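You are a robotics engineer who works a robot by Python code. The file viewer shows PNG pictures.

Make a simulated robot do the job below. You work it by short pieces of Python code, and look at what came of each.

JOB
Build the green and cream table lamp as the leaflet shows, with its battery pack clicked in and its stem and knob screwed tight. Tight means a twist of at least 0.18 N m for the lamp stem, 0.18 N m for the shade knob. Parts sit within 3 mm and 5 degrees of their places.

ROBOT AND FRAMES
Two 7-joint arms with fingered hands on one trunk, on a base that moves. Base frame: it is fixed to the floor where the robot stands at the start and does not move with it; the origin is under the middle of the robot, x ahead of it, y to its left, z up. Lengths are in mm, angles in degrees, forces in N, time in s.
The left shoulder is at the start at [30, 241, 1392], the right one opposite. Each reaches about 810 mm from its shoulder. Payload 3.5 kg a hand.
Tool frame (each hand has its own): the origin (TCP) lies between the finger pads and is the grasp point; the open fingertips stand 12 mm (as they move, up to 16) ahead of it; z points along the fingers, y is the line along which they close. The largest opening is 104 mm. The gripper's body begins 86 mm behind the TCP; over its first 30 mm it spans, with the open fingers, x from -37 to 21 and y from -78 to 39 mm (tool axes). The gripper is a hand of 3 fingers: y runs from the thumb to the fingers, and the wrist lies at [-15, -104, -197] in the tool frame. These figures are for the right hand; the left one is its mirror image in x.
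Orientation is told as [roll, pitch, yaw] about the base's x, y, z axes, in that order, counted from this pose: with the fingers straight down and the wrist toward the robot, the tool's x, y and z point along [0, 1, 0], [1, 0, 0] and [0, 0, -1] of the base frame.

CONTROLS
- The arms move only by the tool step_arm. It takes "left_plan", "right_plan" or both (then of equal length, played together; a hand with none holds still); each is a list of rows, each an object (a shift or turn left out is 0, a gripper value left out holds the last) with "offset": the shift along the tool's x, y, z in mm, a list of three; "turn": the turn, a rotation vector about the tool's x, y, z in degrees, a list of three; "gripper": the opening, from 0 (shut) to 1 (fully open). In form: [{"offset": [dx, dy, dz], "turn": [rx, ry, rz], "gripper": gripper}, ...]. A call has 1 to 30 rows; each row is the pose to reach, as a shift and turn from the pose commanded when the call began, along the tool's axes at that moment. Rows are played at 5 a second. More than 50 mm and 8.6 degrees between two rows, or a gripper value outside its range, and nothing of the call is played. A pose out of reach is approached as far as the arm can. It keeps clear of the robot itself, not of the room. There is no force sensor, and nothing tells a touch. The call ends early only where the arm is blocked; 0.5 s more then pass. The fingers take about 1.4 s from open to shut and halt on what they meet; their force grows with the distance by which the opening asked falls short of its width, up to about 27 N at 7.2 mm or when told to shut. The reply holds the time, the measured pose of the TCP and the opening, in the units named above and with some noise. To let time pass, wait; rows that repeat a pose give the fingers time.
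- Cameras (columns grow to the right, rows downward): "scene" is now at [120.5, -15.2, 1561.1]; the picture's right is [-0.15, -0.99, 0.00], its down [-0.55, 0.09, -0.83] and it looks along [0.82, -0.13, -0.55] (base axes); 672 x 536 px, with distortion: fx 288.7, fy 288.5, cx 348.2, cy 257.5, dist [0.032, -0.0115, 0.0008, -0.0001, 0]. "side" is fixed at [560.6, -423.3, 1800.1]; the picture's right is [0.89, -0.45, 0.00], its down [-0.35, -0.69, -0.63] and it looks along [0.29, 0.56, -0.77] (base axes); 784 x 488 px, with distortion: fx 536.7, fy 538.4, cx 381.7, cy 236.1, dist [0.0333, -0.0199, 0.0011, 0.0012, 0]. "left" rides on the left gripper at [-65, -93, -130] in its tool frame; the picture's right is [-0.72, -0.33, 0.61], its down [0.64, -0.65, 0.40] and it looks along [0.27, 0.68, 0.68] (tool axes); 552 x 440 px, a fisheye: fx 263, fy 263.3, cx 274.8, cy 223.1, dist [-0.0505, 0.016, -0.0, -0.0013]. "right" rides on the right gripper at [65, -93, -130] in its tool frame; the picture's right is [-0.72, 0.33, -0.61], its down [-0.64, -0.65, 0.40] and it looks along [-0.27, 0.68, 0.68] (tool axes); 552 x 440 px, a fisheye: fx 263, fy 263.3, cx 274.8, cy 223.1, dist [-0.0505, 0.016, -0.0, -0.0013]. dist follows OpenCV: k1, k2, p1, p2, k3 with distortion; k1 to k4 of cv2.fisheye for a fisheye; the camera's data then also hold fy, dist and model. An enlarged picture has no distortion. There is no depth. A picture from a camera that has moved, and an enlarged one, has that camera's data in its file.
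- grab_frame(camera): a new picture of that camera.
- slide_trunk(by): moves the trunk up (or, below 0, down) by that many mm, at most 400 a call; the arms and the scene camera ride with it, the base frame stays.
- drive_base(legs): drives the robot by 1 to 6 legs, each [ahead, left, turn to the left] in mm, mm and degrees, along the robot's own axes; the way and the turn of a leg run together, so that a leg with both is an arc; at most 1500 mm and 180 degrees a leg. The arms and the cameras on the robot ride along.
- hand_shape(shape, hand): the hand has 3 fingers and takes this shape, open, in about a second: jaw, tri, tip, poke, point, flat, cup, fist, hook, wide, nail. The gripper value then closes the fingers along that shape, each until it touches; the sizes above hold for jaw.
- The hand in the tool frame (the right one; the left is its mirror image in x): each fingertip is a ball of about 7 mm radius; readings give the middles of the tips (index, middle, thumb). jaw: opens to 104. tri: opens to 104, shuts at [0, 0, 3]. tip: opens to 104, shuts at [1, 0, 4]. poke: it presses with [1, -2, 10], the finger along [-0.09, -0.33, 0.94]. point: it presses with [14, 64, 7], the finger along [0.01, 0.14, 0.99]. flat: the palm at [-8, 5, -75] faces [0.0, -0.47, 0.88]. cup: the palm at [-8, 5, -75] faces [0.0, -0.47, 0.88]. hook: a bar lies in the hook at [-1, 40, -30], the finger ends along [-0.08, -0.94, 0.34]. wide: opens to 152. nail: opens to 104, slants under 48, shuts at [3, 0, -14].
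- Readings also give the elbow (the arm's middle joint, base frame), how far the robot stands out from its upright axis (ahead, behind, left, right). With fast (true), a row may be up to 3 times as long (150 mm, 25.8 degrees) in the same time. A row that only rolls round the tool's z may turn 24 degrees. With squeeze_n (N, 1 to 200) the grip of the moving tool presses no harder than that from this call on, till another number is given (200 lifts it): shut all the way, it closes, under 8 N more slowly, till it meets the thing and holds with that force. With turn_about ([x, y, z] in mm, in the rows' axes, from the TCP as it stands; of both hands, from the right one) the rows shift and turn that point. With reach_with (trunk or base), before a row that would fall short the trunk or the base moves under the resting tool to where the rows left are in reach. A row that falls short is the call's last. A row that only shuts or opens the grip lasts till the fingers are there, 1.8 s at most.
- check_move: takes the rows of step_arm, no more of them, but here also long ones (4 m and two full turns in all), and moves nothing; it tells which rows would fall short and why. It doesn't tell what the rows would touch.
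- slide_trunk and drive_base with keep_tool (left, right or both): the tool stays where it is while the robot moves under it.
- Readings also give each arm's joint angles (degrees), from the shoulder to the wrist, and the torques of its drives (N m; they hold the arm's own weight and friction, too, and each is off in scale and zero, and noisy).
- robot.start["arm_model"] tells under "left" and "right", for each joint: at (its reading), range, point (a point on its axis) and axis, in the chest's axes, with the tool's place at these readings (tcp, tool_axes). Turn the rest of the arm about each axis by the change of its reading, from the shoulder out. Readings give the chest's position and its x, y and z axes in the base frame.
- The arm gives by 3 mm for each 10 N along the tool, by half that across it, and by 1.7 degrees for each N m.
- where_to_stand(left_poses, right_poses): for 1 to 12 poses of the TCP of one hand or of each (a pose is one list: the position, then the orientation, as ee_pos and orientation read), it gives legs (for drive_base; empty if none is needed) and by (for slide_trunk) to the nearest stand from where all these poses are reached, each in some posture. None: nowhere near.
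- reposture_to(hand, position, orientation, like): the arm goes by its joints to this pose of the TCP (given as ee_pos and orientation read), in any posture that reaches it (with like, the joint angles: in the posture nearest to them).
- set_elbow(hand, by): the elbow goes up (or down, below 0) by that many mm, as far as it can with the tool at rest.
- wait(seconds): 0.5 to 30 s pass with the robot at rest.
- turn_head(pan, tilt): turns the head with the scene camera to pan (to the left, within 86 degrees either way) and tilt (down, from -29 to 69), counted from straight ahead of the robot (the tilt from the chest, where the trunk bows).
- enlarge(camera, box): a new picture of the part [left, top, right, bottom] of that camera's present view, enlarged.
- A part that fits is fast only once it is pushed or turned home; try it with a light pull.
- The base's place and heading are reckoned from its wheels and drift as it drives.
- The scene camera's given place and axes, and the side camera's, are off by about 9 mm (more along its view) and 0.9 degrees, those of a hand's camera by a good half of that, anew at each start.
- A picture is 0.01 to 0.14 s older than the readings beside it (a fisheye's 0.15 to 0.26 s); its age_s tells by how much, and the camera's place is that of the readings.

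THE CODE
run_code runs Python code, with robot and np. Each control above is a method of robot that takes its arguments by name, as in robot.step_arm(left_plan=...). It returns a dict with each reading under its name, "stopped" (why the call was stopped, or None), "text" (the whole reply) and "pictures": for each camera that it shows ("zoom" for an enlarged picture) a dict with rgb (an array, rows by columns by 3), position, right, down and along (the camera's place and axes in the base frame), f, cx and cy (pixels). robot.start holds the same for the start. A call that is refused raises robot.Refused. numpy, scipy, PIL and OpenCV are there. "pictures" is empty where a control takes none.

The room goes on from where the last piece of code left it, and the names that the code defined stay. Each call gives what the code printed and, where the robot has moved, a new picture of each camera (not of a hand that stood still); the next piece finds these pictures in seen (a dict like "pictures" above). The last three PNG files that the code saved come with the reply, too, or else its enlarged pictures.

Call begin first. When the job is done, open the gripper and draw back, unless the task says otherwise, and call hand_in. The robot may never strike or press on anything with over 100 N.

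Request:
begin()

```text
The code runs in /workdir/runs/start0.
clock: 0.0
left_ee_pos: [442.2, 266.1, 1175.5]
left_orientation: [0.0, 0.0, 0.1]
left_opening: 103.5
left_shape: jaw
left_fingertips: [[-5.8, 58.2, 3.5], [11.7, 59.3, 4.3], [-0.1, -58.8, 2.1]]
left_joint angles: [28.5, 29.1, -8.8, 126.6, 28.1, -108.5, 24.7]
left_joint torques: [9.15, 3.35, 3.0, 2.88, -0.24, 0.55, 0.07]
left_elbow: [177.2, 382.7, 1165.6]
right_ee_pos: [433.3, -121.0, 1164.1]
right_orientation: [-0.1, 0.0, 0.0]
right_opening: 103.8
right_shape: jaw
right_fingertips: [[6.1, 58.3, 2.9], [-10.8, 59.0, 3.8], [-0.2, -59.0, 2.0]]
right_joint angles: [26.2, -7.2, -18.3, 125.1, -11.7, -115.0, 11.6]
right_joint torques: [8.98, -3.46, 0.25, 3.41, -0.09, 0.61, 0.04]
right_elbow: [177.8, -193.6, 1134.0]
trunk travel left (down, up): [-487.0, 267.0]
robot x, y, heading: [-1.4, 0.7, -0.1]
stands out: [519.0, 240.0, 453.0, 299.0]
chest position: [9.5, 0.2, 1391.9]
chest axes: [[0.9997, 0.0, -0.0264], [0.0, 1.0, 0.0], [0.0264, 0.0, 0.9997]]
head pan, tilt: [-8.8, 33.7]
at 0 s; pictures: scene, right, left, side
```

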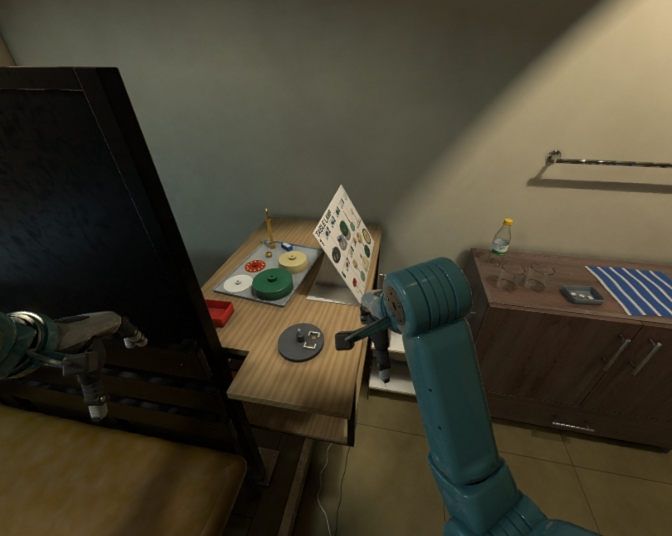

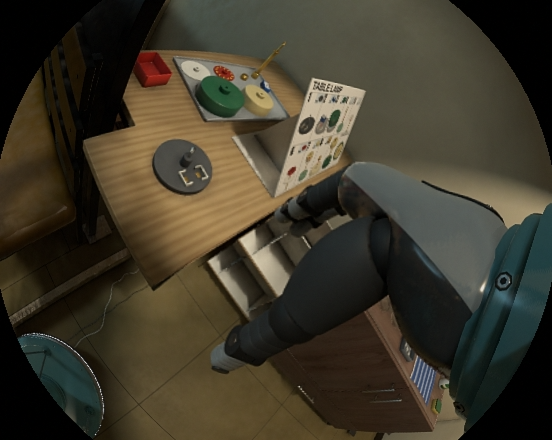

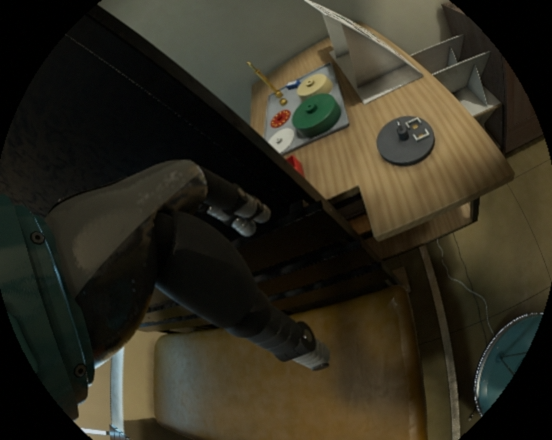

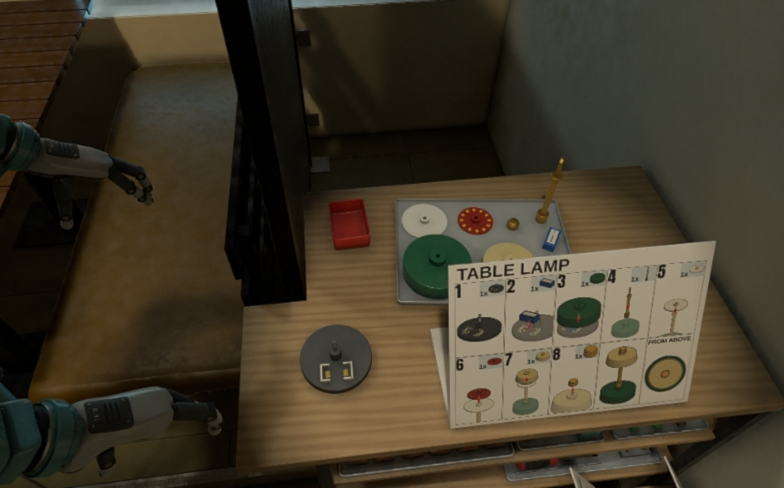

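```python
from PIL import Image
import cv2
def save(p,name):
    Image.fromarray(p['rgb']).save(name)
r=robot.enlarge(camera='side',box=[440,255,590,345]);save(r['pictures']['zoom'],'a.png')
r=robot.enlarge(camera='side',box=[570,245,720,345]);save(r['pictures']['zoom'],'b.png')
r=robot.enlarge(camera='side',box=[440,335,600,435]);save(r['pictures']['zoom'],'c.png')
print(r['text'])
print({k:(v if k!='rgb' else v.shape) for k,v in r['pictures']['zoom'].items()})
print(robot.start.keys())
print(robot.start['arm_model'])
```

```text
4.92 times; it has an f, cx and cy of its own
{'position': array([ 560.6, -423.3, 1800.1]), 'right': array([ 0.8907, -0.4546,  0.    ]), 'down': array([-0.3521, -0.6899, -0.6324]), 'along': array([ 0.2875,  0.5633, -0.7746]), 'f': 2639.5, 'cx': -283.2, 'cy': -481.2, 'age_s': 0.093, 'rgb': (488, 784, 3)}
dict_keys(['stopped', 'text', 'clock', 'left_ee_pos', 'left_orientation', 'left_opening', 'left_shape', 'left_fingertips', 'left_joint angles', 'left_joint torques', 'left_elbow', 'right_ee_pos', 'right_orientation', 'right_opening', 'right_shape', 'right_fingertips', 'right_joint angles', 'right_joint torques', 'right_elbow', 'trunk travel left (down, up)', 'robot x, y, heading', 'stands out', 'chest position', 'chest axes', 'head pan, tilt', 'pictures', 'arm_model'])
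{'left': {'at': [28.52, 29.11, -8.77, 126.62, 28.12, -108.48, 24.75], 'range': [[-66.0, 170.0], [-23.0, 147.0], [-147.0, 147.0], [2.0, 144.0], [-164.0, 164.0], [-115.0, 115.0], [-172.0, 172.0]], 'point': [[20.0, 173.5, 0.0], [20.0, 240.5, 0.0], [57.7, 284.5, -69.5], [171.8, 383.4, -219.9], [239.3, 357.0, -160.7], [329.5, 281.8, -12.2], [363.8, 281.8, -55.3]], 'axis': [[0.0, -1.0, 0.0], [0.8787, 0.0, 0.4774], [-0.4171, -0.4865, 0.7677], [0.0956, -0.8635, -0.4953], [-0.4766, 0.3971, -0.7843], [-0.3277, -0.9081, -0.2607], [-0.6227, 0.0, 0.7825]], 'slides': [False, False, False, False, False, False, False], 'tcp': [439.2, 266.7, -206.6], 'tool_axes': [[0.0001, 1.0, 0.0], [0.9997, -0.0001, 0.0264], [0.0264, 0.0, -0.9997]]}, 'right': {'at': [26.22, -7.25, -18.26, 125.07, -11.7, -115.02, 11.58], 'range': [[-66.0, 170.0], [-23.0, 147.0], [-147.0, 147.0], [2.0, 144.0], [-164.0, 164.0], [-115.0, 115.0], [-172.0, 172.0]], 'point': [[20.0, -173.5, 0.0], [20.0, -240.5, 0.0], [59.7, -229.1, -80.5], [176.1, -193.5, -255.3], [238.6, -169.2, -190.0], [320.3, -134.8, -22.7], [354.5, -134.8, -65.8]], 'axis': [[0.0, -1.0, 0.0], [-0.8971, 0.0, -0.4417], [0.4382, 0.1261, -0.89], [0.334, -0.9421, 0.0309], [0.4313, 0.1819, 0.8837], [0.1571, -0.9796, 0.125], [0.6227, 0.0001, -0.7825]], 'slides': [False, False, False, False, False, False, False], 'tcp': [429.9, -119.7, -217.2], 'tool_axes': [[0.0, 1.0, 0.0001], [0.9997, 0.0, 0.0264], [0.0264, 0.0001, -0.9997]]}}
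at 0 s; pictures: a.png, b.png, c.png
```

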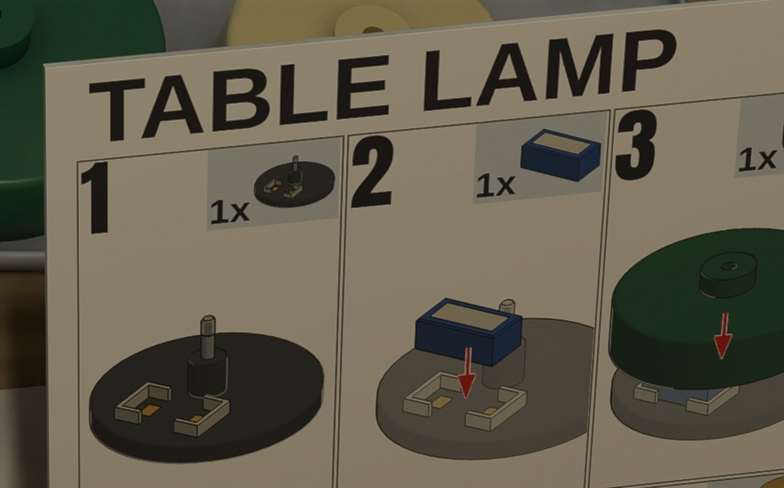

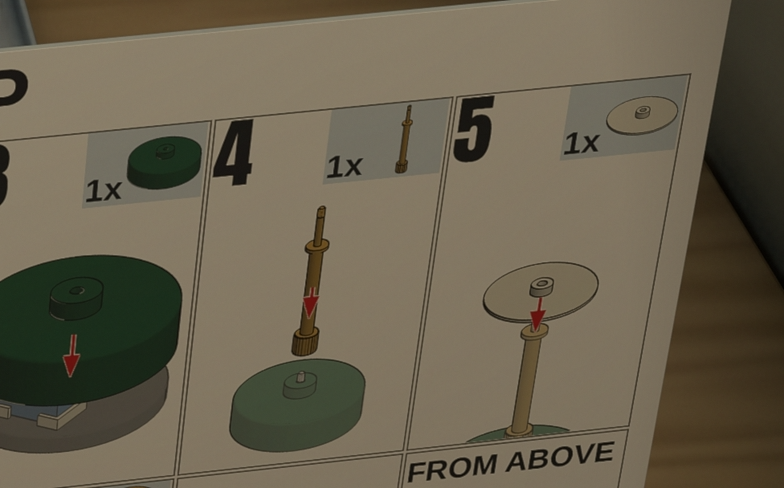

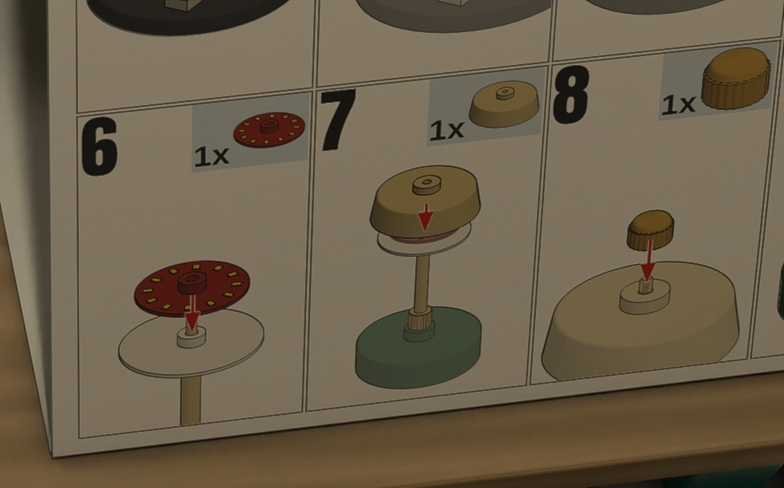

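```python
r=robot.enlarge(camera='side',box=[580,325,710,420]);save(r['pictures']['zoom'],'a.png')
r=robot.enlarge(camera='side',box=[385,150,590,300]);save(r['pictures']['zoom'],'b.png'); Zs_tray=r['pictures']['zoom']
r=robot.enlarge(camera='side',box=[275,315,405,400]);save(r['pictures']['zoom'],'c.png'); Zs_plate=r['pictures']['zoom']
for k,p in robot.start['pictures'].items():
    print(k,{k:(v if k!='rgb' else v.shape) for k,v in p.items()})
```

```text
scene {'position': array([ 120.5,  -15.2, 1561.1]), 'right': array([-0.1534, -0.9882,  0.    ]), 'down': array([-0.5483,  0.0851, -0.832 ]), 'along': array([ 0.8221, -0.1276, -0.5548]), 'f': 288.7, 'cx': 348.2, 'cy': 257.5, 'fy': 288.5, 'dist': array([ 0.032 , -0.0115,  0.0008, -0.0001,  0.    ]), 'model': 'radial', 'age_s': 0.075, 'rgb': (536, 672, 3)}
right {'position': array([ 342.1,  -54.3, 1293.8]), 'right': array([ 0.3268, -0.7189,  0.6135]), 'down': array([-0.6526, -0.6411, -0.4036]), 'along': array([ 0.6836, -0.2685, -0.6787]), 'f': 263.0, 'cx': 274.8, 'cy': 223.1, 'fy': 263.3, 'dist': array([-0.0505,  0.016 , -0.    , -0.0013]), 'model': 'fisheye', 'age_s': 0.208, 'rgb': (440, 552, 3)}
left {'position': array([ 349.4,  202.6, 1303.6]), 'right': array([-0.3238, -0.7198, -0.6139]), 'down': array([-0.6532,  0.6396, -0.4053]), 'along': array([ 0.6844,  0.2698, -0.6774]), 'f': 263.0, 'cx': 274.8, 'cy': 223.1, 'fy': 263.3, 'dist': array([-0.0505,  0.016 , -0.    , -0.0013]), 'model': 'fisheye', 'age_s': 0.243, 'rgb': (440, 552, 3)}
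side {'position': array([ 560.6, -423.3, 1800.1]), 'right': array([ 0.8907, -0.4546,  0.    ]), 'down': array([-0.3521, -0.6899, -0.6324]), 'along': array([ 0.2875,  0.5633, -0.7746]), 'f': 536.7, 'cx': 381.7, 'cy': 236.1, 'fy': 538.4, 'dist': array([ 0.0333, -0.0199,  0.0011,  0.0012,  0.    ]), 'model': 'radial', 'age_s': 0.093, 'rgb': (488, 784, 3)}
at 0 s; pictures: a.png, b.png, c.png
```

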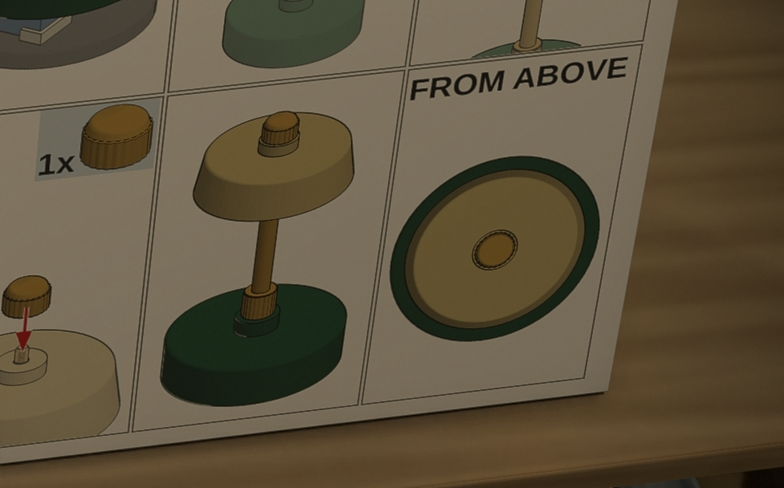

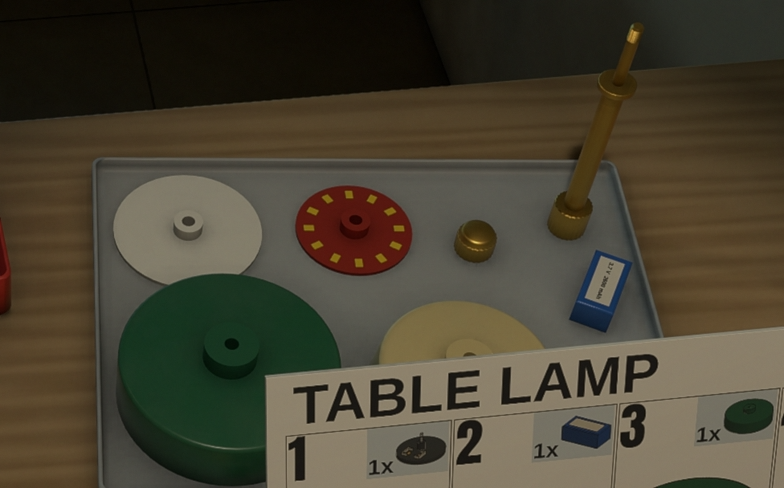

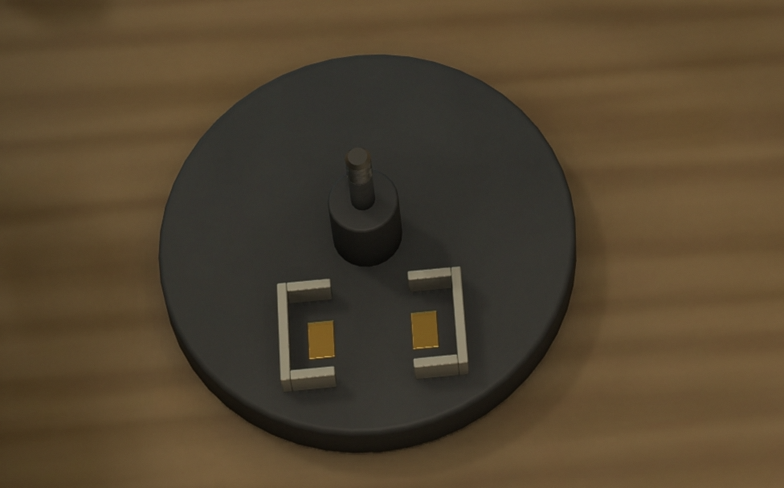

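```python
from scipy.spatial.transform import Rotation as Rot
from scipy.optimize import least_squares
np.set_printoptions(precision=2,suppress=True,linewidth=150)
def camR(p): return np.array([p['right'],p['down'],p['along']],float).T
def Kof(p): return np.array([[p['f'],0,p['cx']],[0,p.get('fy',p['f']),p['cy']],[0,0,1.]])
def ray(p,uv):
    uv=np.array(uv,float).reshape(1,1,2); K=Kof(p)
    if p.get('model')=='fisheye':
        xy=cv2.fisheye.undistortPoints(uv,K,np.array(p['dist'],float))[0,0]
    elif p.get('model')=='radial':
        xy=cv2.undistortPoints(uv,K,np.array(p['dist'],float))[0,0]
    else:
        xy=np.array([(uv[0,0,0]-p['cx'])/p['f'],(uv[0,0,1]-p['cy'])/p['f']])
    d=camR(p)@np.array([xy[0],xy[1],1.]); return np.array(p['position'],float),d/np.linalg.norm(d)
def proj(p,X):
    X=np.array(X,float).reshape(-1,3); Xc=(X-np.array(p['position']))@camR(p); K=Kof(p)
    if p.get('model')=='fisheye':
        r=np.hypot(Xc[:,0],Xc[:,1]); th=np.arctan2(r,Xc[:,2]); k=p['dist']
        td=th*(1+k[0]*th**2+k[1]*th**4+k[2]*th**6+k[3]*th**8); s=td/np.maximum(r,1e-9)
        uv=np.c_[K[0,0]*Xc[:,0]*s+K[0,2],K[1,1]*Xc[:,1]*s+K[1,2]]
    else:
        d=np.array(p['dist'],float) if p.get('model')=='radial' else np.zeros(5)
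        uv=cv2.projectPoints(Xc.reshape(-1,1,3),np.zeros(3),np.zeros(3),K,d)[0].reshape(-1,2)
    return uv if len(uv)>1 else uv[0]
def tri(*obs):
    A=np.zeros((3,3));b=np.zeros(3);rs=[]
    for p,uv in obs:
        o,d=ray(p,uv);M=np.eye(3)-np.outer(d,d);A+=M;b+=M@o;rs.append((o,M))
    X=np.linalg.solve(A,b);return X,np.array([np.linalg.norm(M@(X-o)) for o,M in rs])
def onz(p,uv,z):
    o,d=ray(p,uv);return o+d*(z-o[2])/d[2]
def zoom(cam,box,name=None):
    p=robot.enlarge(camera=cam,box=[int(round(b)) for b in box])['pictures']['zoom']
    if name: save(p,name)
    return p
Zc_tray=zoom('scene',[205,200,335,310],'a.png')
Zc_plate=zoom('scene',[250,305,355,385],'b.png')
Zr=zoom('right',[130,30,310,200],'c.png')
```

```text
at 0 s; pictures: a.png, b.png, c.png
```

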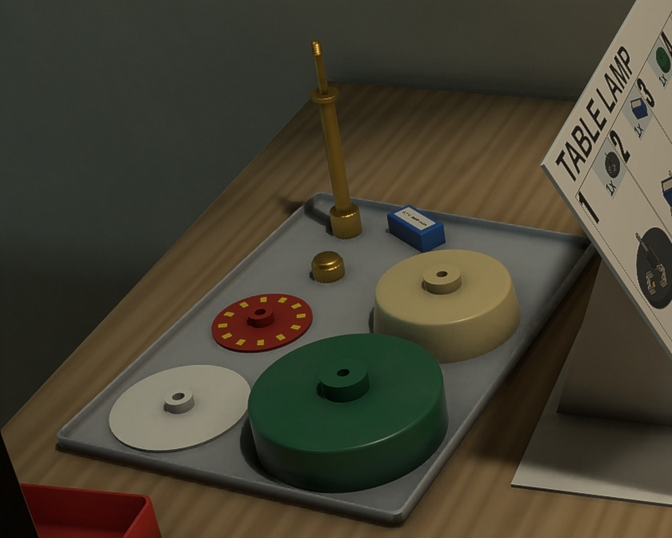

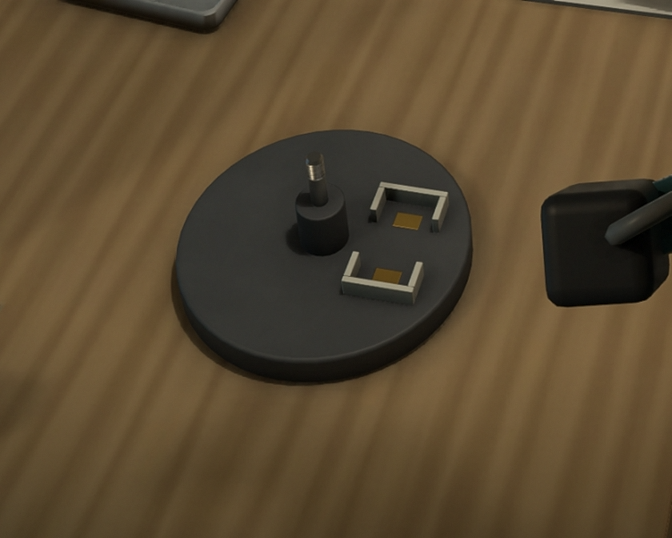

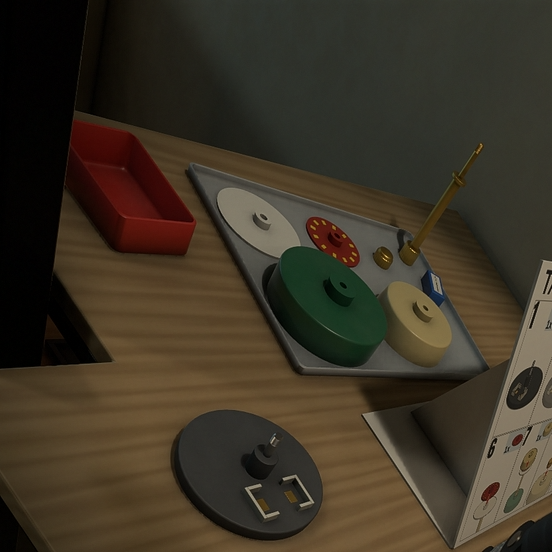

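```python
S0=robot.start['pictures']
pts={
'white':[(Zs_tray,(188,221)),(Zc_tray,(179,396)),(Zr,(263,217))],
'red':[(Zs_tray,(355,220)),(Zc_tray,(260,312)),(Zr,(338,235))],
'green':[(Zs_tray,(231,344)),(Zc_tray,(343,372)),(Zr,(342,285))],
'cream':[(Zs_tray,(469,356)),(Zc_tray,(442,274)),(Zr,(425,309))],
'stemtop':[(Zs_tray,(637,27)),(Zc_tray,(316,44)),(Zr,(481,145))],
'knob':[(Zs_tray,(477,232)),(Zc_tray,(328,259)),(Zr,(385,254))],
'batt':[(Zs_tray,(603,279)),(Zc_tray,(416,218)),(Zr,(436,285))],
'stud':[(Zs_plate,(358,157)),(Zc_plate,(314,158)),(Zr,(277,436))],
'contact_far':[(Zs_plate,(424,329)),(Zc_plate,(408,221)),(Zr,(291,496))],
'traycorner_nl':[(Zs_tray,(96,160)),(Zc_tray,(58,438)),(Zr,(189,165))],
'leafTL':[(Zs_tray,(266,376)),(Zc_tray,(542,165)),(Zr,(543,261))],
}
for k,v in pts.items(): print(k,*tri(*v))
print('desk corner near right',tri((S0['side'],(236,478)),(S0['scene'],(349,418)),(S0['right'],(153,288))))
print('desk corner near left',tri((S0['side'],(244,306)),(S0['scene'],(227,393)),(S0['right'],(84,141))))
print('desk notch',tri((S0['side'],(307,301)),(S0['scene'],(249,352)),(S0['right'],(135,125))))
print('leaf TR',tri((S0['side'],(715,241)),(S0['scene'],(341,184)),(S0['right'],(365,91))))
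print('leaf BL',tri((S0['side'],(451,428)),(S0['scene'],(361,304)),(S0['right'],(274,197))))
```

```text
white [1010.11  243.64  895.78] [ 5.92 12.78  9.76]
red [1111.92  192.4   897.74] [ 6.92 15.42 11.43]
green [962.92 114.23 937.03] [ 6.28 12.72  8.25]
cream [1092.86   43.01  929.4 ] [ 5.63 15.   10.72]
stemtop [1249.13  130.85 1068.72] [ 6.75 16.78 12.48]
knob [1178.33  143.21  899.73] [ 6.17 15.04 10.85]
batt [1223.66   67.62  906.03] [ 5.98 16.5  12.05]
stud [696.06  25.27 947.36] [5.17 9.17 4.67]
contact_far [697.91 -12.81 898.75] [5.55 9.4  4.59]
traycorner_nl [983.66 327.21 889.09] [ 5.18 11.93 10.39]
leafTL [ 870.81  -38.1  1144.87] [ 5.05 12.55  8.44]
desk corner near right (array([469.51, -80.95, 868.57]), array([ 9.87, 10.46,  1.26]))
desk corner near left (array([578.55, 212.24, 878.84]), array([3.09, 5.86, 6.83]))
desk notch (array([696.01, 172.33, 877.49]), array([6.31, 8.63, 5.89]))
leaf TR (array([1266.46, -181.63, 1145.18]), array([ 8.38, 19.73, 12.05]))
leaf BL (array([ 817.89, -178.5 ,  889.87]), array([ 8.26, 13.24,  4.98]))
at 0 s; pictures: none, as the robot has not moved
```

```python
r=robot.turn_head(pan=0,tilt=65); print(r['text']); 
H1=robot.grab_frame(camera='scene')['pictures']['scene']; save(H1,'a.png')
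r=robot.turn_head(pan=40,tilt=35)
H2=robot.grab_frame(camera='scene')['pictures']['scene']; save(H2,'b.png')
r=robot.turn_head(pan=-55,tilt=50)
H3=robot.grab_frame(camera='scene')['pictures']['scene']; save(H3,'c.png')
```

```text
clock: 1.4
left_ee_pos: [442.2, 266.1, 1175.5]
left_orientation: [0.0, 0.0, 0.1]
left_opening: 103.5
left_shape: jaw
left_fingertips: [[-5.8, 58.2, 3.5], [11.7, 59.3, 4.3], [-0.1, -58.8, 2.1]]
left_joint angles: [28.5, 29.1, -8.8, 126.6, 28.1, -108.5, 24.7]
left_joint torques: [9.16, 3.18, 2.87, 2.85, -0.24, 0.58, 0.06]
left_elbow: [177.2, 382.7, 1165.6]
right_ee_pos: [433.3, -121.0, 1164.1]
right_orientation: [-0.1, 0.0, 0.0]
right_opening: 103.8
right_shape: jaw
right_fingertips: [[6.1, 58.3, 2.9], [-10.8, 59.0, 3.8], [-0.2, -59.0, 2.0]]
right_joint angles: [26.2, -7.2, -18.3, 125.1, -11.7, -115.0, 11.6]
right_joint torques: [9.03, -3.4, 0.37, 3.23, -0.1, 0.63, 0.06]
right_elbow: [177.8, -193.6, 1134.0]
trunk travel left (down, up): [-487.0, 267.0]
robot x, y, heading: [-1.4, 0.7, -0.1]
stands out: [519.0, 240.0, 453.0, 299.0]
chest position: [9.5, 0.2, 1391.9]
chest axes: [[0.9997, 0.0, -0.0264], [0.0, 1.0, 0.0], [0.0264, 0.0, 0.9997]]
head pan, tilt: [0.0, 65.0]
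at 5 s; pictures: scene, side, a.png, b.png, c.png
```

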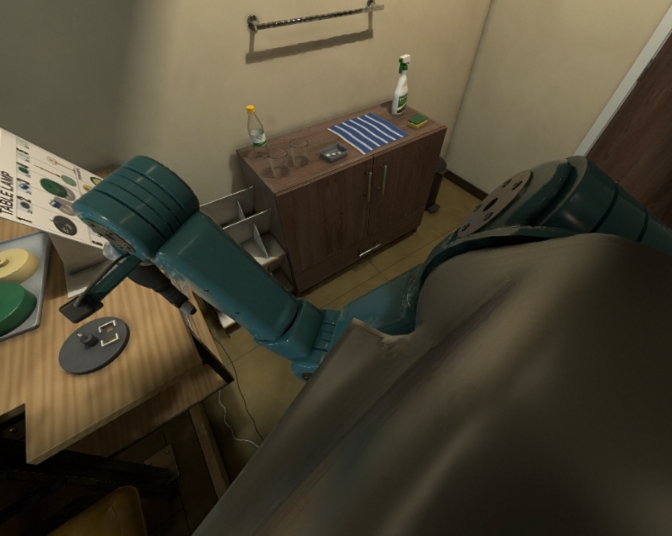

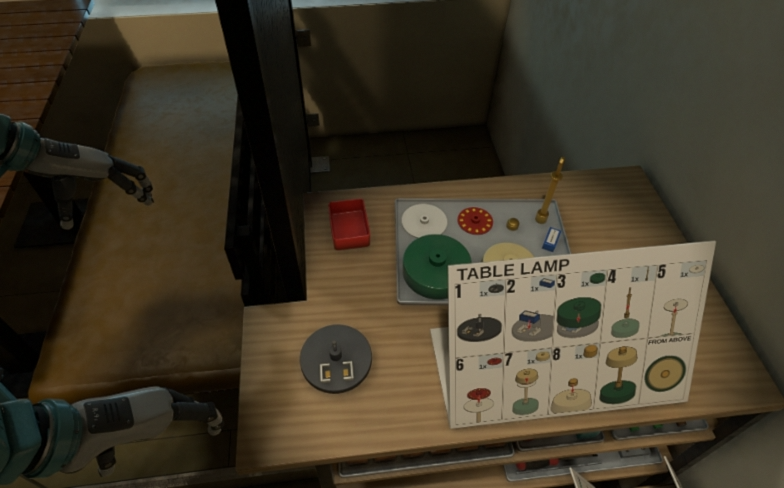

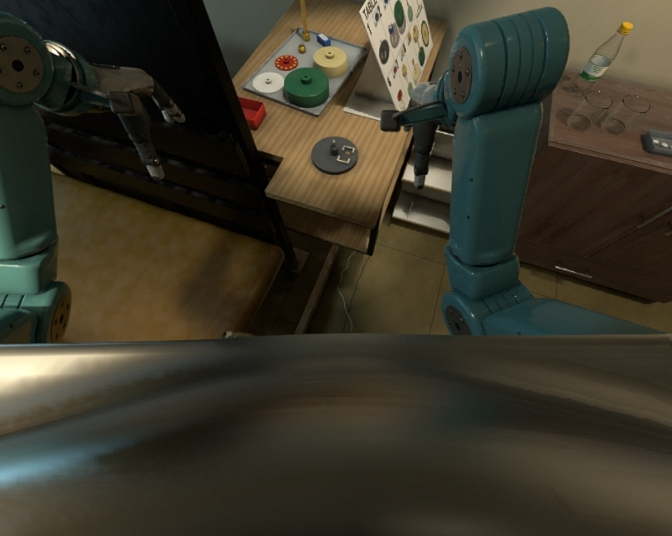

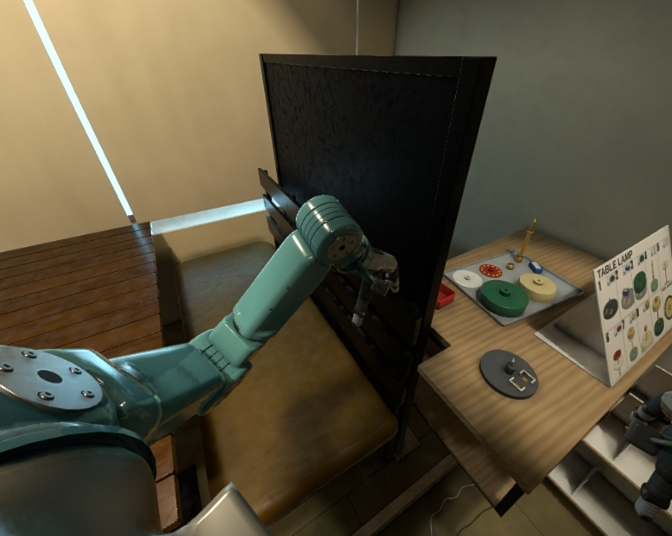

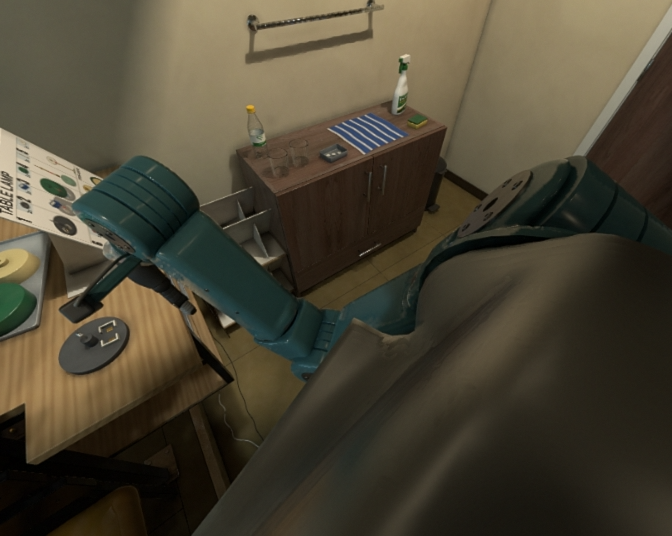

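```python
print('board top corner front',tri((S0['scene'],(80,68)),(H2,(463,57))))
print('board top corner back',tri((S0['scene'],(117,68)),(H2,(496,57))))
print('board edge at desk', onz(S0['side'],(245,304),877), onz(S0['side'],(305,300),877))
print('bench corner',tri((S0['scene'],(246,462)),(H2,(396,425)),(S0['left'],(403,289)),(S0['right'],(75,217))))
for nm,p,uv in [('shelf corner',S0['right'],(245,314)),('shelf corner',S0['scene'],(369,389)),('shelf2',H1,(392,217)),('cab corner',H3,(295,293)),('cab corner2',H3,(417,229)),('deskleg',H1,(335,246)),('deskleg',H1,(302,333)),('deskleg',S0['left'],(424,246)),('deskleg',S0['left'],(456,430)),('boardfoot',H1,(290,280)),('wall',H1,(420,232))]:
    print(nm,onz(p,uv,0))
print('lower shelf corner',tri((S0['scene'],(353,444)),(H1,(373,255)),(H2,(500,517)),(S0['left'],(476,222))))
print('desk far corners',onz(S0['side'],(643,167),877),onz(S0['side'],(783,412),877),onz(S0['side'],(310,193),877))
print('cab top corners',tri((S0['scene'],(490,305)),(H3,(275,193))))
for h in ['left','right']:
    print(h,robot.where_to_stand(**{h+'_poses':[[696,25,920,0,0,0],[696,25,1150,0,0,0],[1010,243,890,0,0,0],[1240,130,950,0,0,0],[1223,67,900,0,0,0],[963,114,930,0,0,0]]})['text'])
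```

```text
board top corner front (array([ 734.99,  319.64, 1552.49]), array([0.19, 0.19]))
board top corner back (array([ 701.64,  250.85, 1552.92]), array([0.02, 0.02]))
board edge at desk [578.73 216.64 877.  ] [689.44 170.45 877.  ]
bench corner (array([583.45, 244.23, 493.15]), array([ 1.31, 12.02,  5.57,  8.09]))
shelf corner [ 928.14 -652.99    0.  ]
shelf corner [1064.27 -283.1     0.  ]
shelf2 [1073.24 -270.37    0.  ]
cab corner [ 917.61 -691.12    0.  ]
cab corner2 [  549.34 -1649.96     0.  ]
deskleg [870.97  78.54   0.  ]
deskleg [366.98 238.02   0.  ]
deskleg [825.32  44.76   0.  ]
deskleg [-74.9  383.45   0.  ]
boardfoot [657.27 325.21   0.  ]
wall [ 966.27 -432.14    0.  ]
lower shelf corner (array([ 597.65, -103.41,  441.57]), array([7.47, 3.75, 5.39, 4.93]))
desk far corners [1574.82  151.24  877.  ] [1343.9  -416.18  877.  ] [811.41 442.78 877.  ]
cab top corners (array([ 759.59, -596.32,  894.77]), array([5.12, 5.12]))
left legs: [[675.0, -375.0, 0.0]]
by: -200.0
right legs: [[600.0, -375.0, 0.0], [0.0, 0.0, 90.0]]
by: -300.0
at 5 s; pictures: scene, side
```

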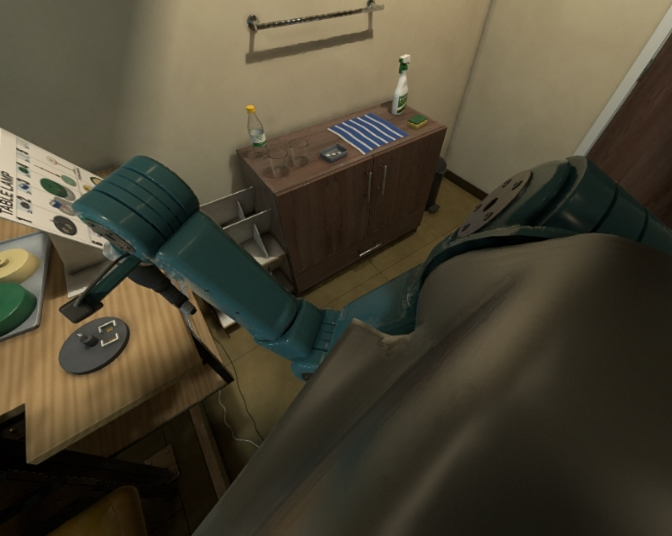

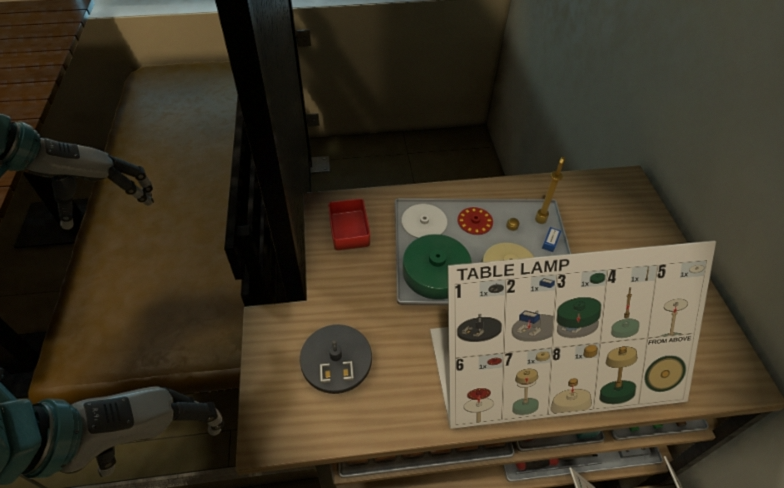

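```python
robot.turn_head(pan=0,tilt=40)
TR=[]
for by in [-80,-80,160,130,130,-260]:
    r=robot.slide_trunk(by=by)
    TR.append((r['chest position'],r['chest axes']))
    print(by,r['stopped'],r['chest position'],r['chest axes'][2],r['trunk travel left (down, up)'],r['left_ee_pos'],r['right_ee_pos'],r['stands out'],r['clock'])
```

```text
-80 None [20.3, -0.8, 1313.2] [0.0576, -0.0001, 0.9983] [-407.0, 347.0] [442.9, 266.5, 1094.8] [434.0, -119.3, 1084.5] [519.0, 240.0, 468.0, 303.0] 8.1
-80 None [21.0, -0.5, 1309.2] [0.0596, -0.0001, 0.9982] [-403.0, 351.0] [444.0, 266.7, 1091.4] [433.9, -120.3, 1079.7] [519.0, 240.0, 470.0, 303.0] 9.0
160 None [3.5, 1.0, 1468.0] [0.0103, 0.0001, 0.9999] [-563.0, 191.0] [442.6, 267.3, 1250.2] [433.1, -120.2, 1237.8] [519.0, 240.0, 477.0, 297.0] 11.5
130 None [0.1, 0.5, 1599.4] [0.001, 0.0, 1.0] [-693.0, 61.0] [443.5, 266.6, 1378.5] [433.0, -119.7, 1368.4] [519.0, 240.0, 483.0, 298.0] 13.6
130 None [-0.9, -0.1, 1659.9] [-0.001, 0.0, 1.0] [-754.0, 0.0] [441.7, 266.5, 1441.1] [434.2, -119.4, 1430.3] [519.0, 240.0, 488.0, 300.0] 14.9
-260 None [8.8, -0.5, 1401.4] [0.0236, 0.0, 0.9997] [-494.0, 260.0] [442.6, 267.8, 1183.2] [434.3, -120.0, 1172.3] [519.0, 240.0, 493.0, 302.0] 18.7
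at 19 s; pictures: scene, right, left, side
```

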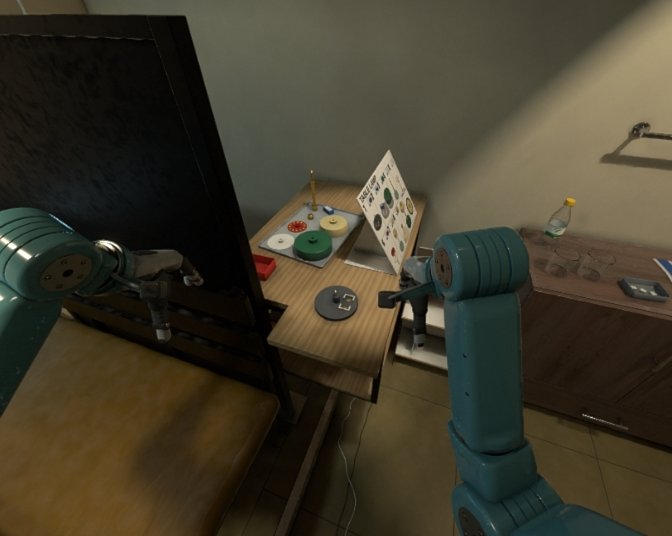

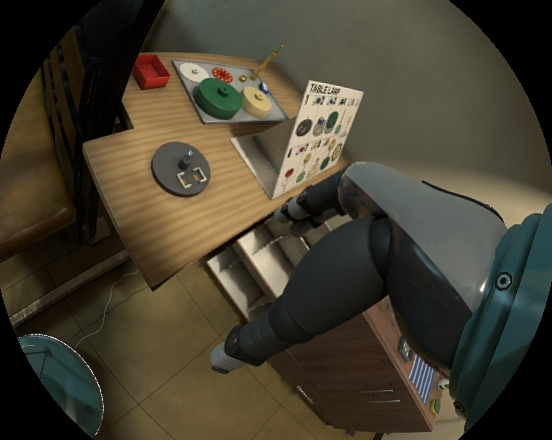

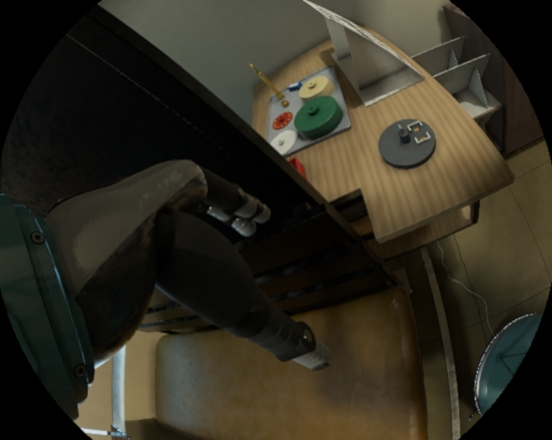

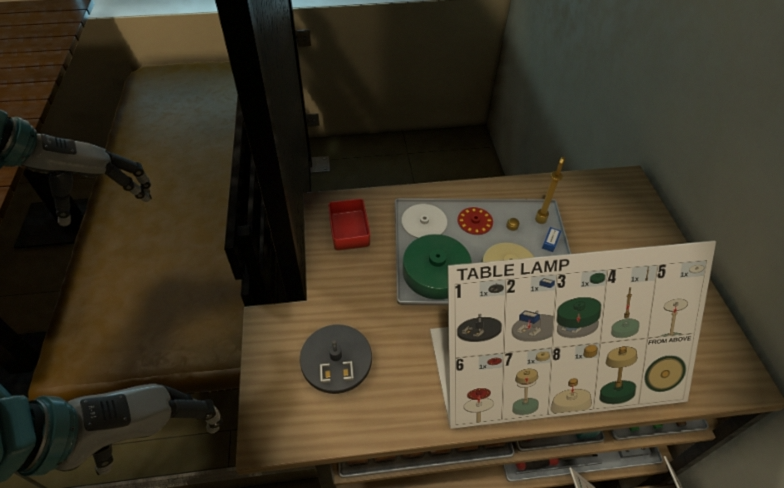

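```python
def bright(p,name,g=0.5,s=1):
    im=(255*(p['rgb']/255.)**g).astype(np.uint8)
    if s!=1: im=cv2.resize(im,None,fx=s,fy=s,interpolation=cv2.INTER_CUBIC)
    Image.fromarray(im).save(name)
S1=dict(seen)
bright(S1['scene'],'a.png',0.45,2);bright(S1['side'],'b.png',0.45,1.5);bright(S1['left'],'c.png',0.45,2)
```

```text
at 19 s; pictures: a.png, b.png, c.png
```

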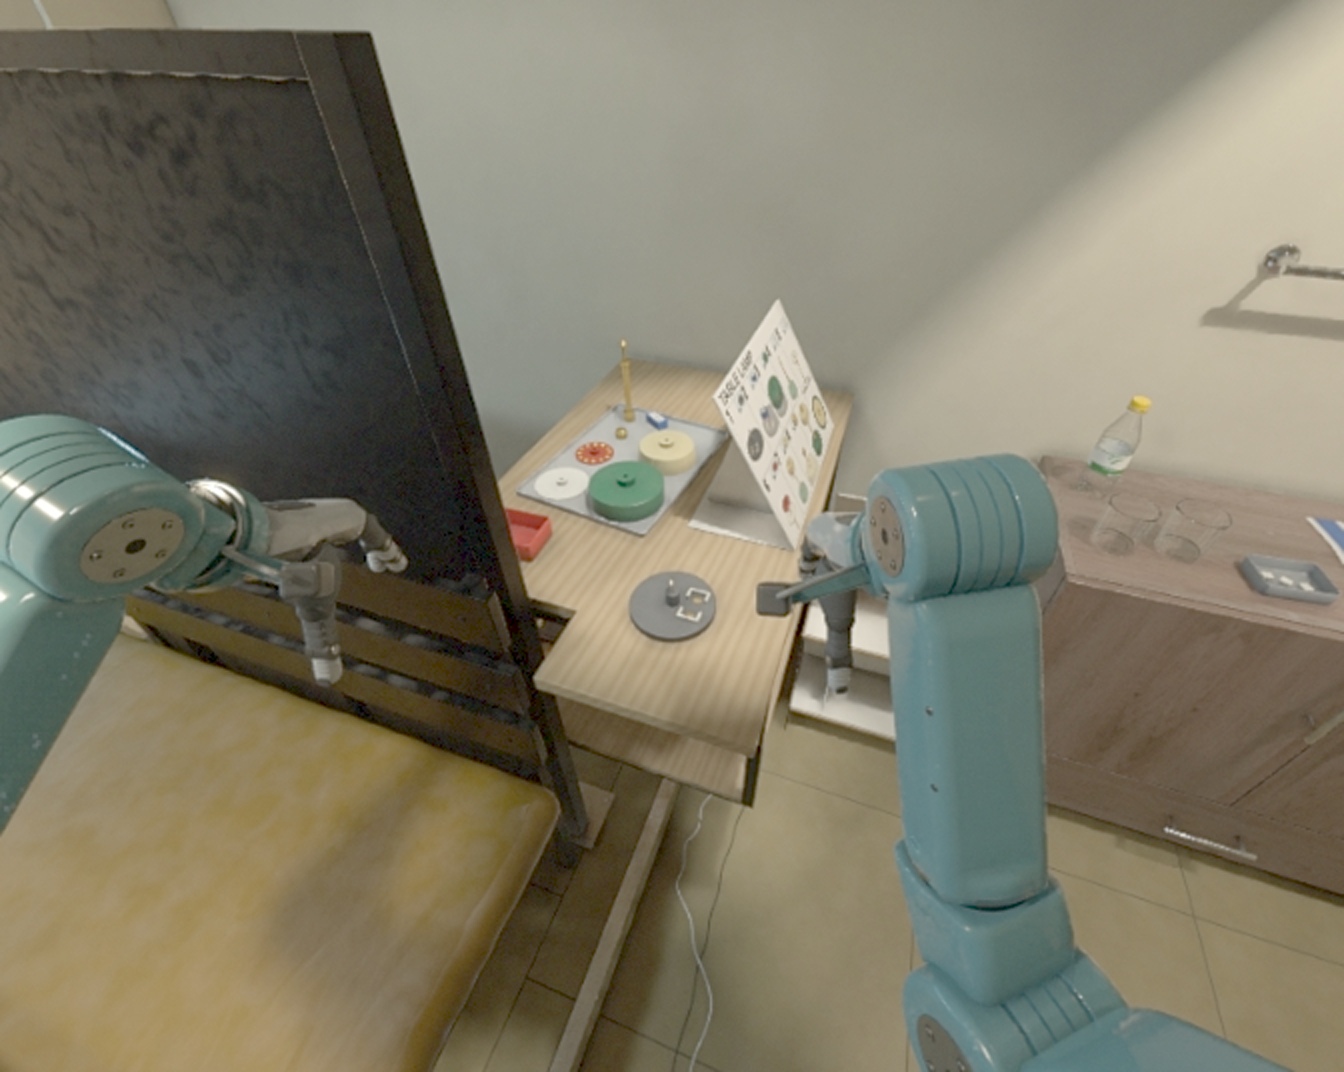

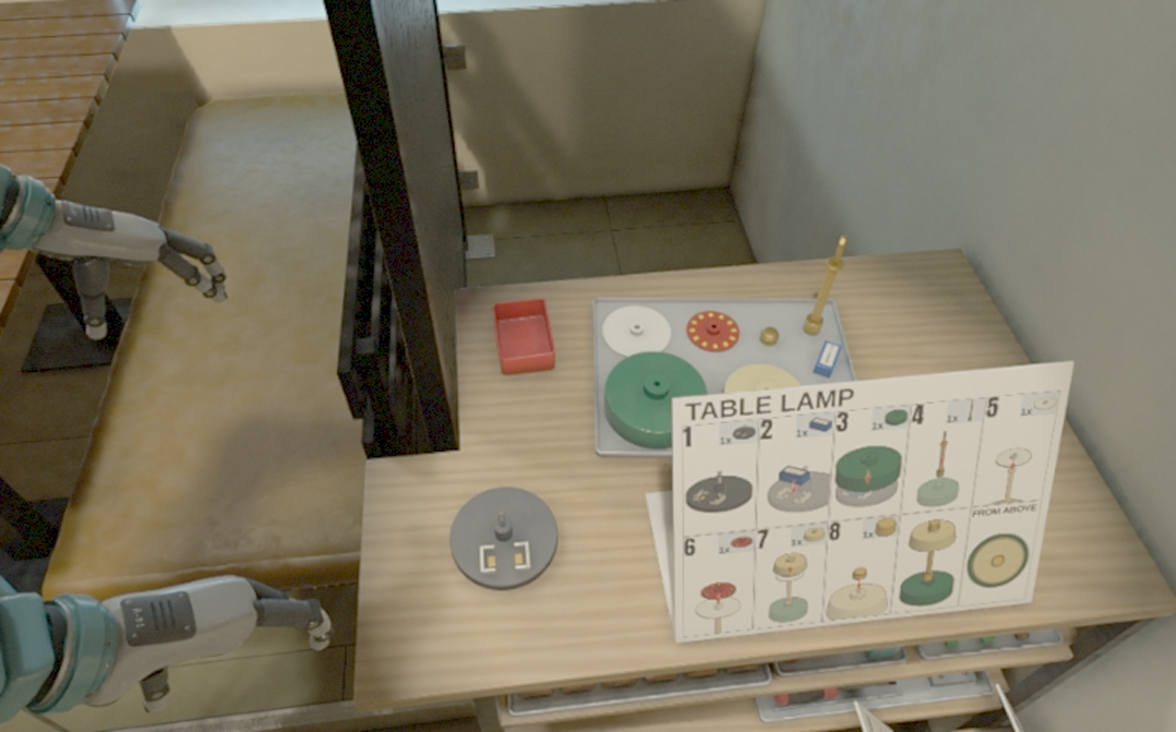

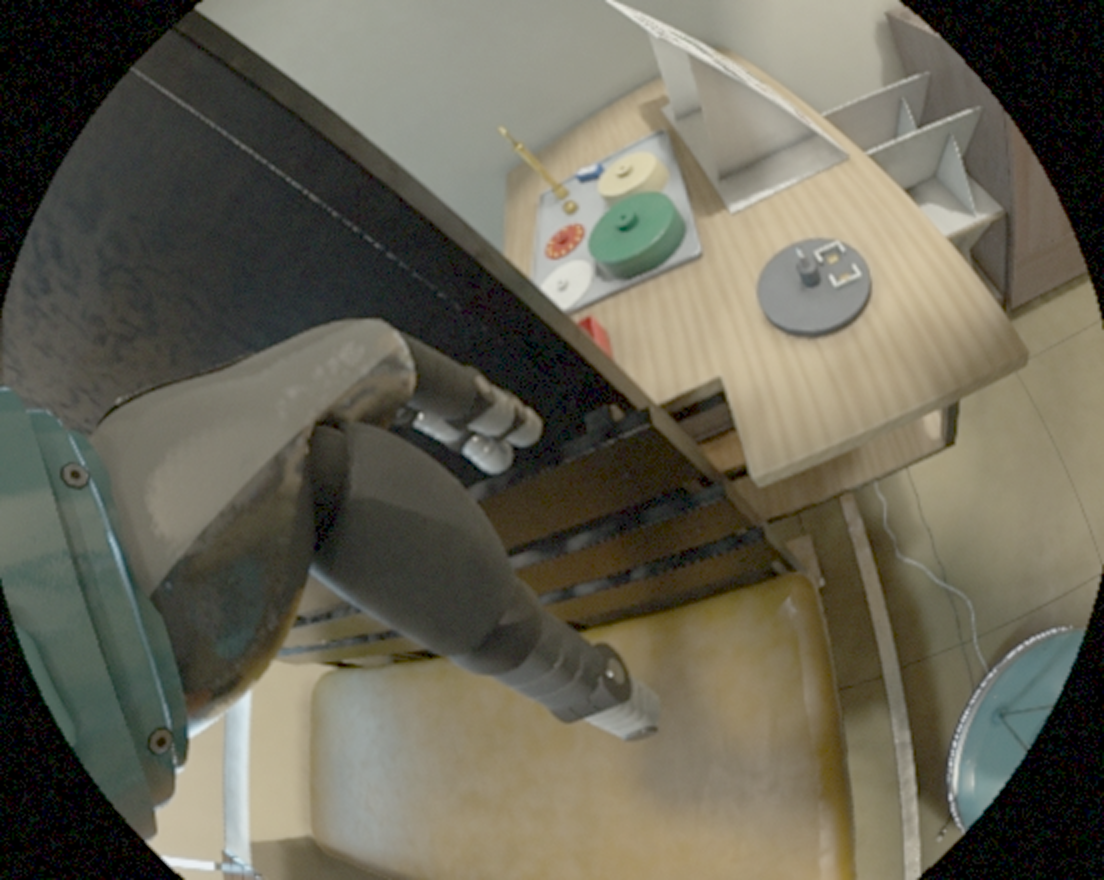

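```python
def vert(*obs):
    A=np.zeros((2,2));b=np.zeros(2)
    for p,uv in obs:
        o,d=ray(p,uv);d=d[:2]/np.linalg.norm(d[:2]);M=np.eye(2)-np.outer(d,d);A+=M;b+=M@o[:2]
    return np.linalg.solve(A,b)
DA=np.radians(-21); U=np.array([np.cos(DA),np.sin(DA),0]);V=np.array([-np.sin(DA),np.cos(DA),0])
def uvof(X): X=np.array(X,float); return np.array([X[:2]@U[:2],X[:2]@V[:2]])
def xyof(u,v,z=0): return u*U+v*V+np.array([0,0,z])
e=vert((S1['side'],(407/1.5,200/1.5)),(S1['scene'],(440/2,290/2)));print('board back edge',e,uvof(e))
e=vert((S1['side'],(362/1.5,200/1.5)),(S1['scene'],(410/2,290/2)));print('board front edge',e,uvof(e))
for uv in [(525,795),(445,607),(395,608)]: e=onz(S1['scene'],uv,0)
print('cab',uvof(onz(S1['scene'],(1046/2,812/2),0)),uvof(onz(S1['scene'],(1340/2,897/2),0)), 'shelf',uvof(onz(S1['scene'],(788/2,725/2),0)))
print('cabtop',tri((S1['scene'],(1066/2,583/2)),(S1['left'],(1008/2,135/2))))
AM=robot.start['arm_model']
def Rori(o): # orientation -> matrix
    return Rot.from_euler('xyz',o,degrees=True).as_matrix()@np.array([[0,1,0],[1,0,0],[0,0,-1.]])
def oriR(R):
    return Rot.from_matrix(R@np.array([[0,1,0],[1,0,0],[0,0,-1.]]).T).as_euler('xyz',degrees=True)
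def rod(a,t):
    K=np.array([[0,-a[2],a[1]],[a[2],0,-a[0]],[-a[1],a[0],0]]);return np.eye(3)+np.sin(t)*K+(1-np.cos(t))*K@K
MD={h:dict(at=np.array(AM[h]['at']),rng=np.array(AM[h]['range']),pt=np.array(AM[h]['point']),ax=np.array([np.array(a)/np.linalg.norm(a) for a in AM[h]['axis']]),tcp=np.array(AM[h]['tcp']),R=np.array(AM[h]['tool_axes']).T) for h in ['left','right']}
def fk(h,q,cp=np.zeros(3),cR=np.eye(3)):
    m=MD[h];R=cR.copy();t=np.array(cp,float);P=[];A=[]
    for i in range(7):
        P.append(R@m['pt'][i]+t);A.append(R@m['ax'][i])
        Ri=rod(m['ax'][i],np.radians(q[i]-m['at'][i]));t=t+R@(m['pt'][i]-Ri@m['pt'][i]);R=R@Ri
    return R@m['tcp']+t,R@m['R'],np.array(P),np.array(A)
def chest(bx,by,hd,zc):
    d=1660-zc;t=np.radians(7.9e-8*d**3);Rz=rod([0,0,1],np.radians(hd))
    return np.array([bx,by,0])+Rz@np.array([350*np.sin(t),0,zc]),Rz@rod([0,1,0],t)
for h in ['left','right']:
    p,R,P,A=fk(h,r[h+'_joint angles'],r['chest position'],np.array(r['chest axes']).T);print(h,p,r[h+'_ee_pos'],oriR(R),r[h+'_orientation'],P[3],r[h+'_elbow'],r[h+'_joint angles'])
    print((P[5]-p)@R,(P[6]-p)@R,A[6]@R)
```

```text
board back edge [708.61 256.27] [569.71 493.19]
board front edge [663.79 264.46] [524.93 484.77]
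cab [1052.61 -563.11] [ 1090.32 -1183.05] shelf [1047.5  114.3]
cabtop (array([ 873.97, -709.62,  672.71]), array([60.7, 60.7]))
left [ 443.68  266.59 1182.  ] [442.6, 267.8, 1183.2] [ 0.02 -0.13  0.06] [0.0, 0.0, 0.1] [ 171.    418.87 1201.93] [169.8, 417.3, 1203.2] [30.4, 37.8, -15.3, 126.4, 34.2, -103.1, 33.1]
[  15.09 -104.53 -197.23] [  15.09  -71.38 -153.24] [-0.  -0.6 -0.8]
right [ 434.14 -120.46 1171.07] [434.3, -120.0, 1172.3] [ 0.06 -0.05 -0.07] [-0.1, 0.0, 0.0] [ 171.46 -178.15 1141.22] [171.2, -180.3, 1139.3] [24.8, -10.5, -16.2, 124.8, -14.9, -113.6, 7.7]
[ -15.09 -104.43 -197.33] [ -15.08  -71.38 -153.34] [0.  0.6 0.8]
at 19 s; pictures: none, as the robot has not moved
```

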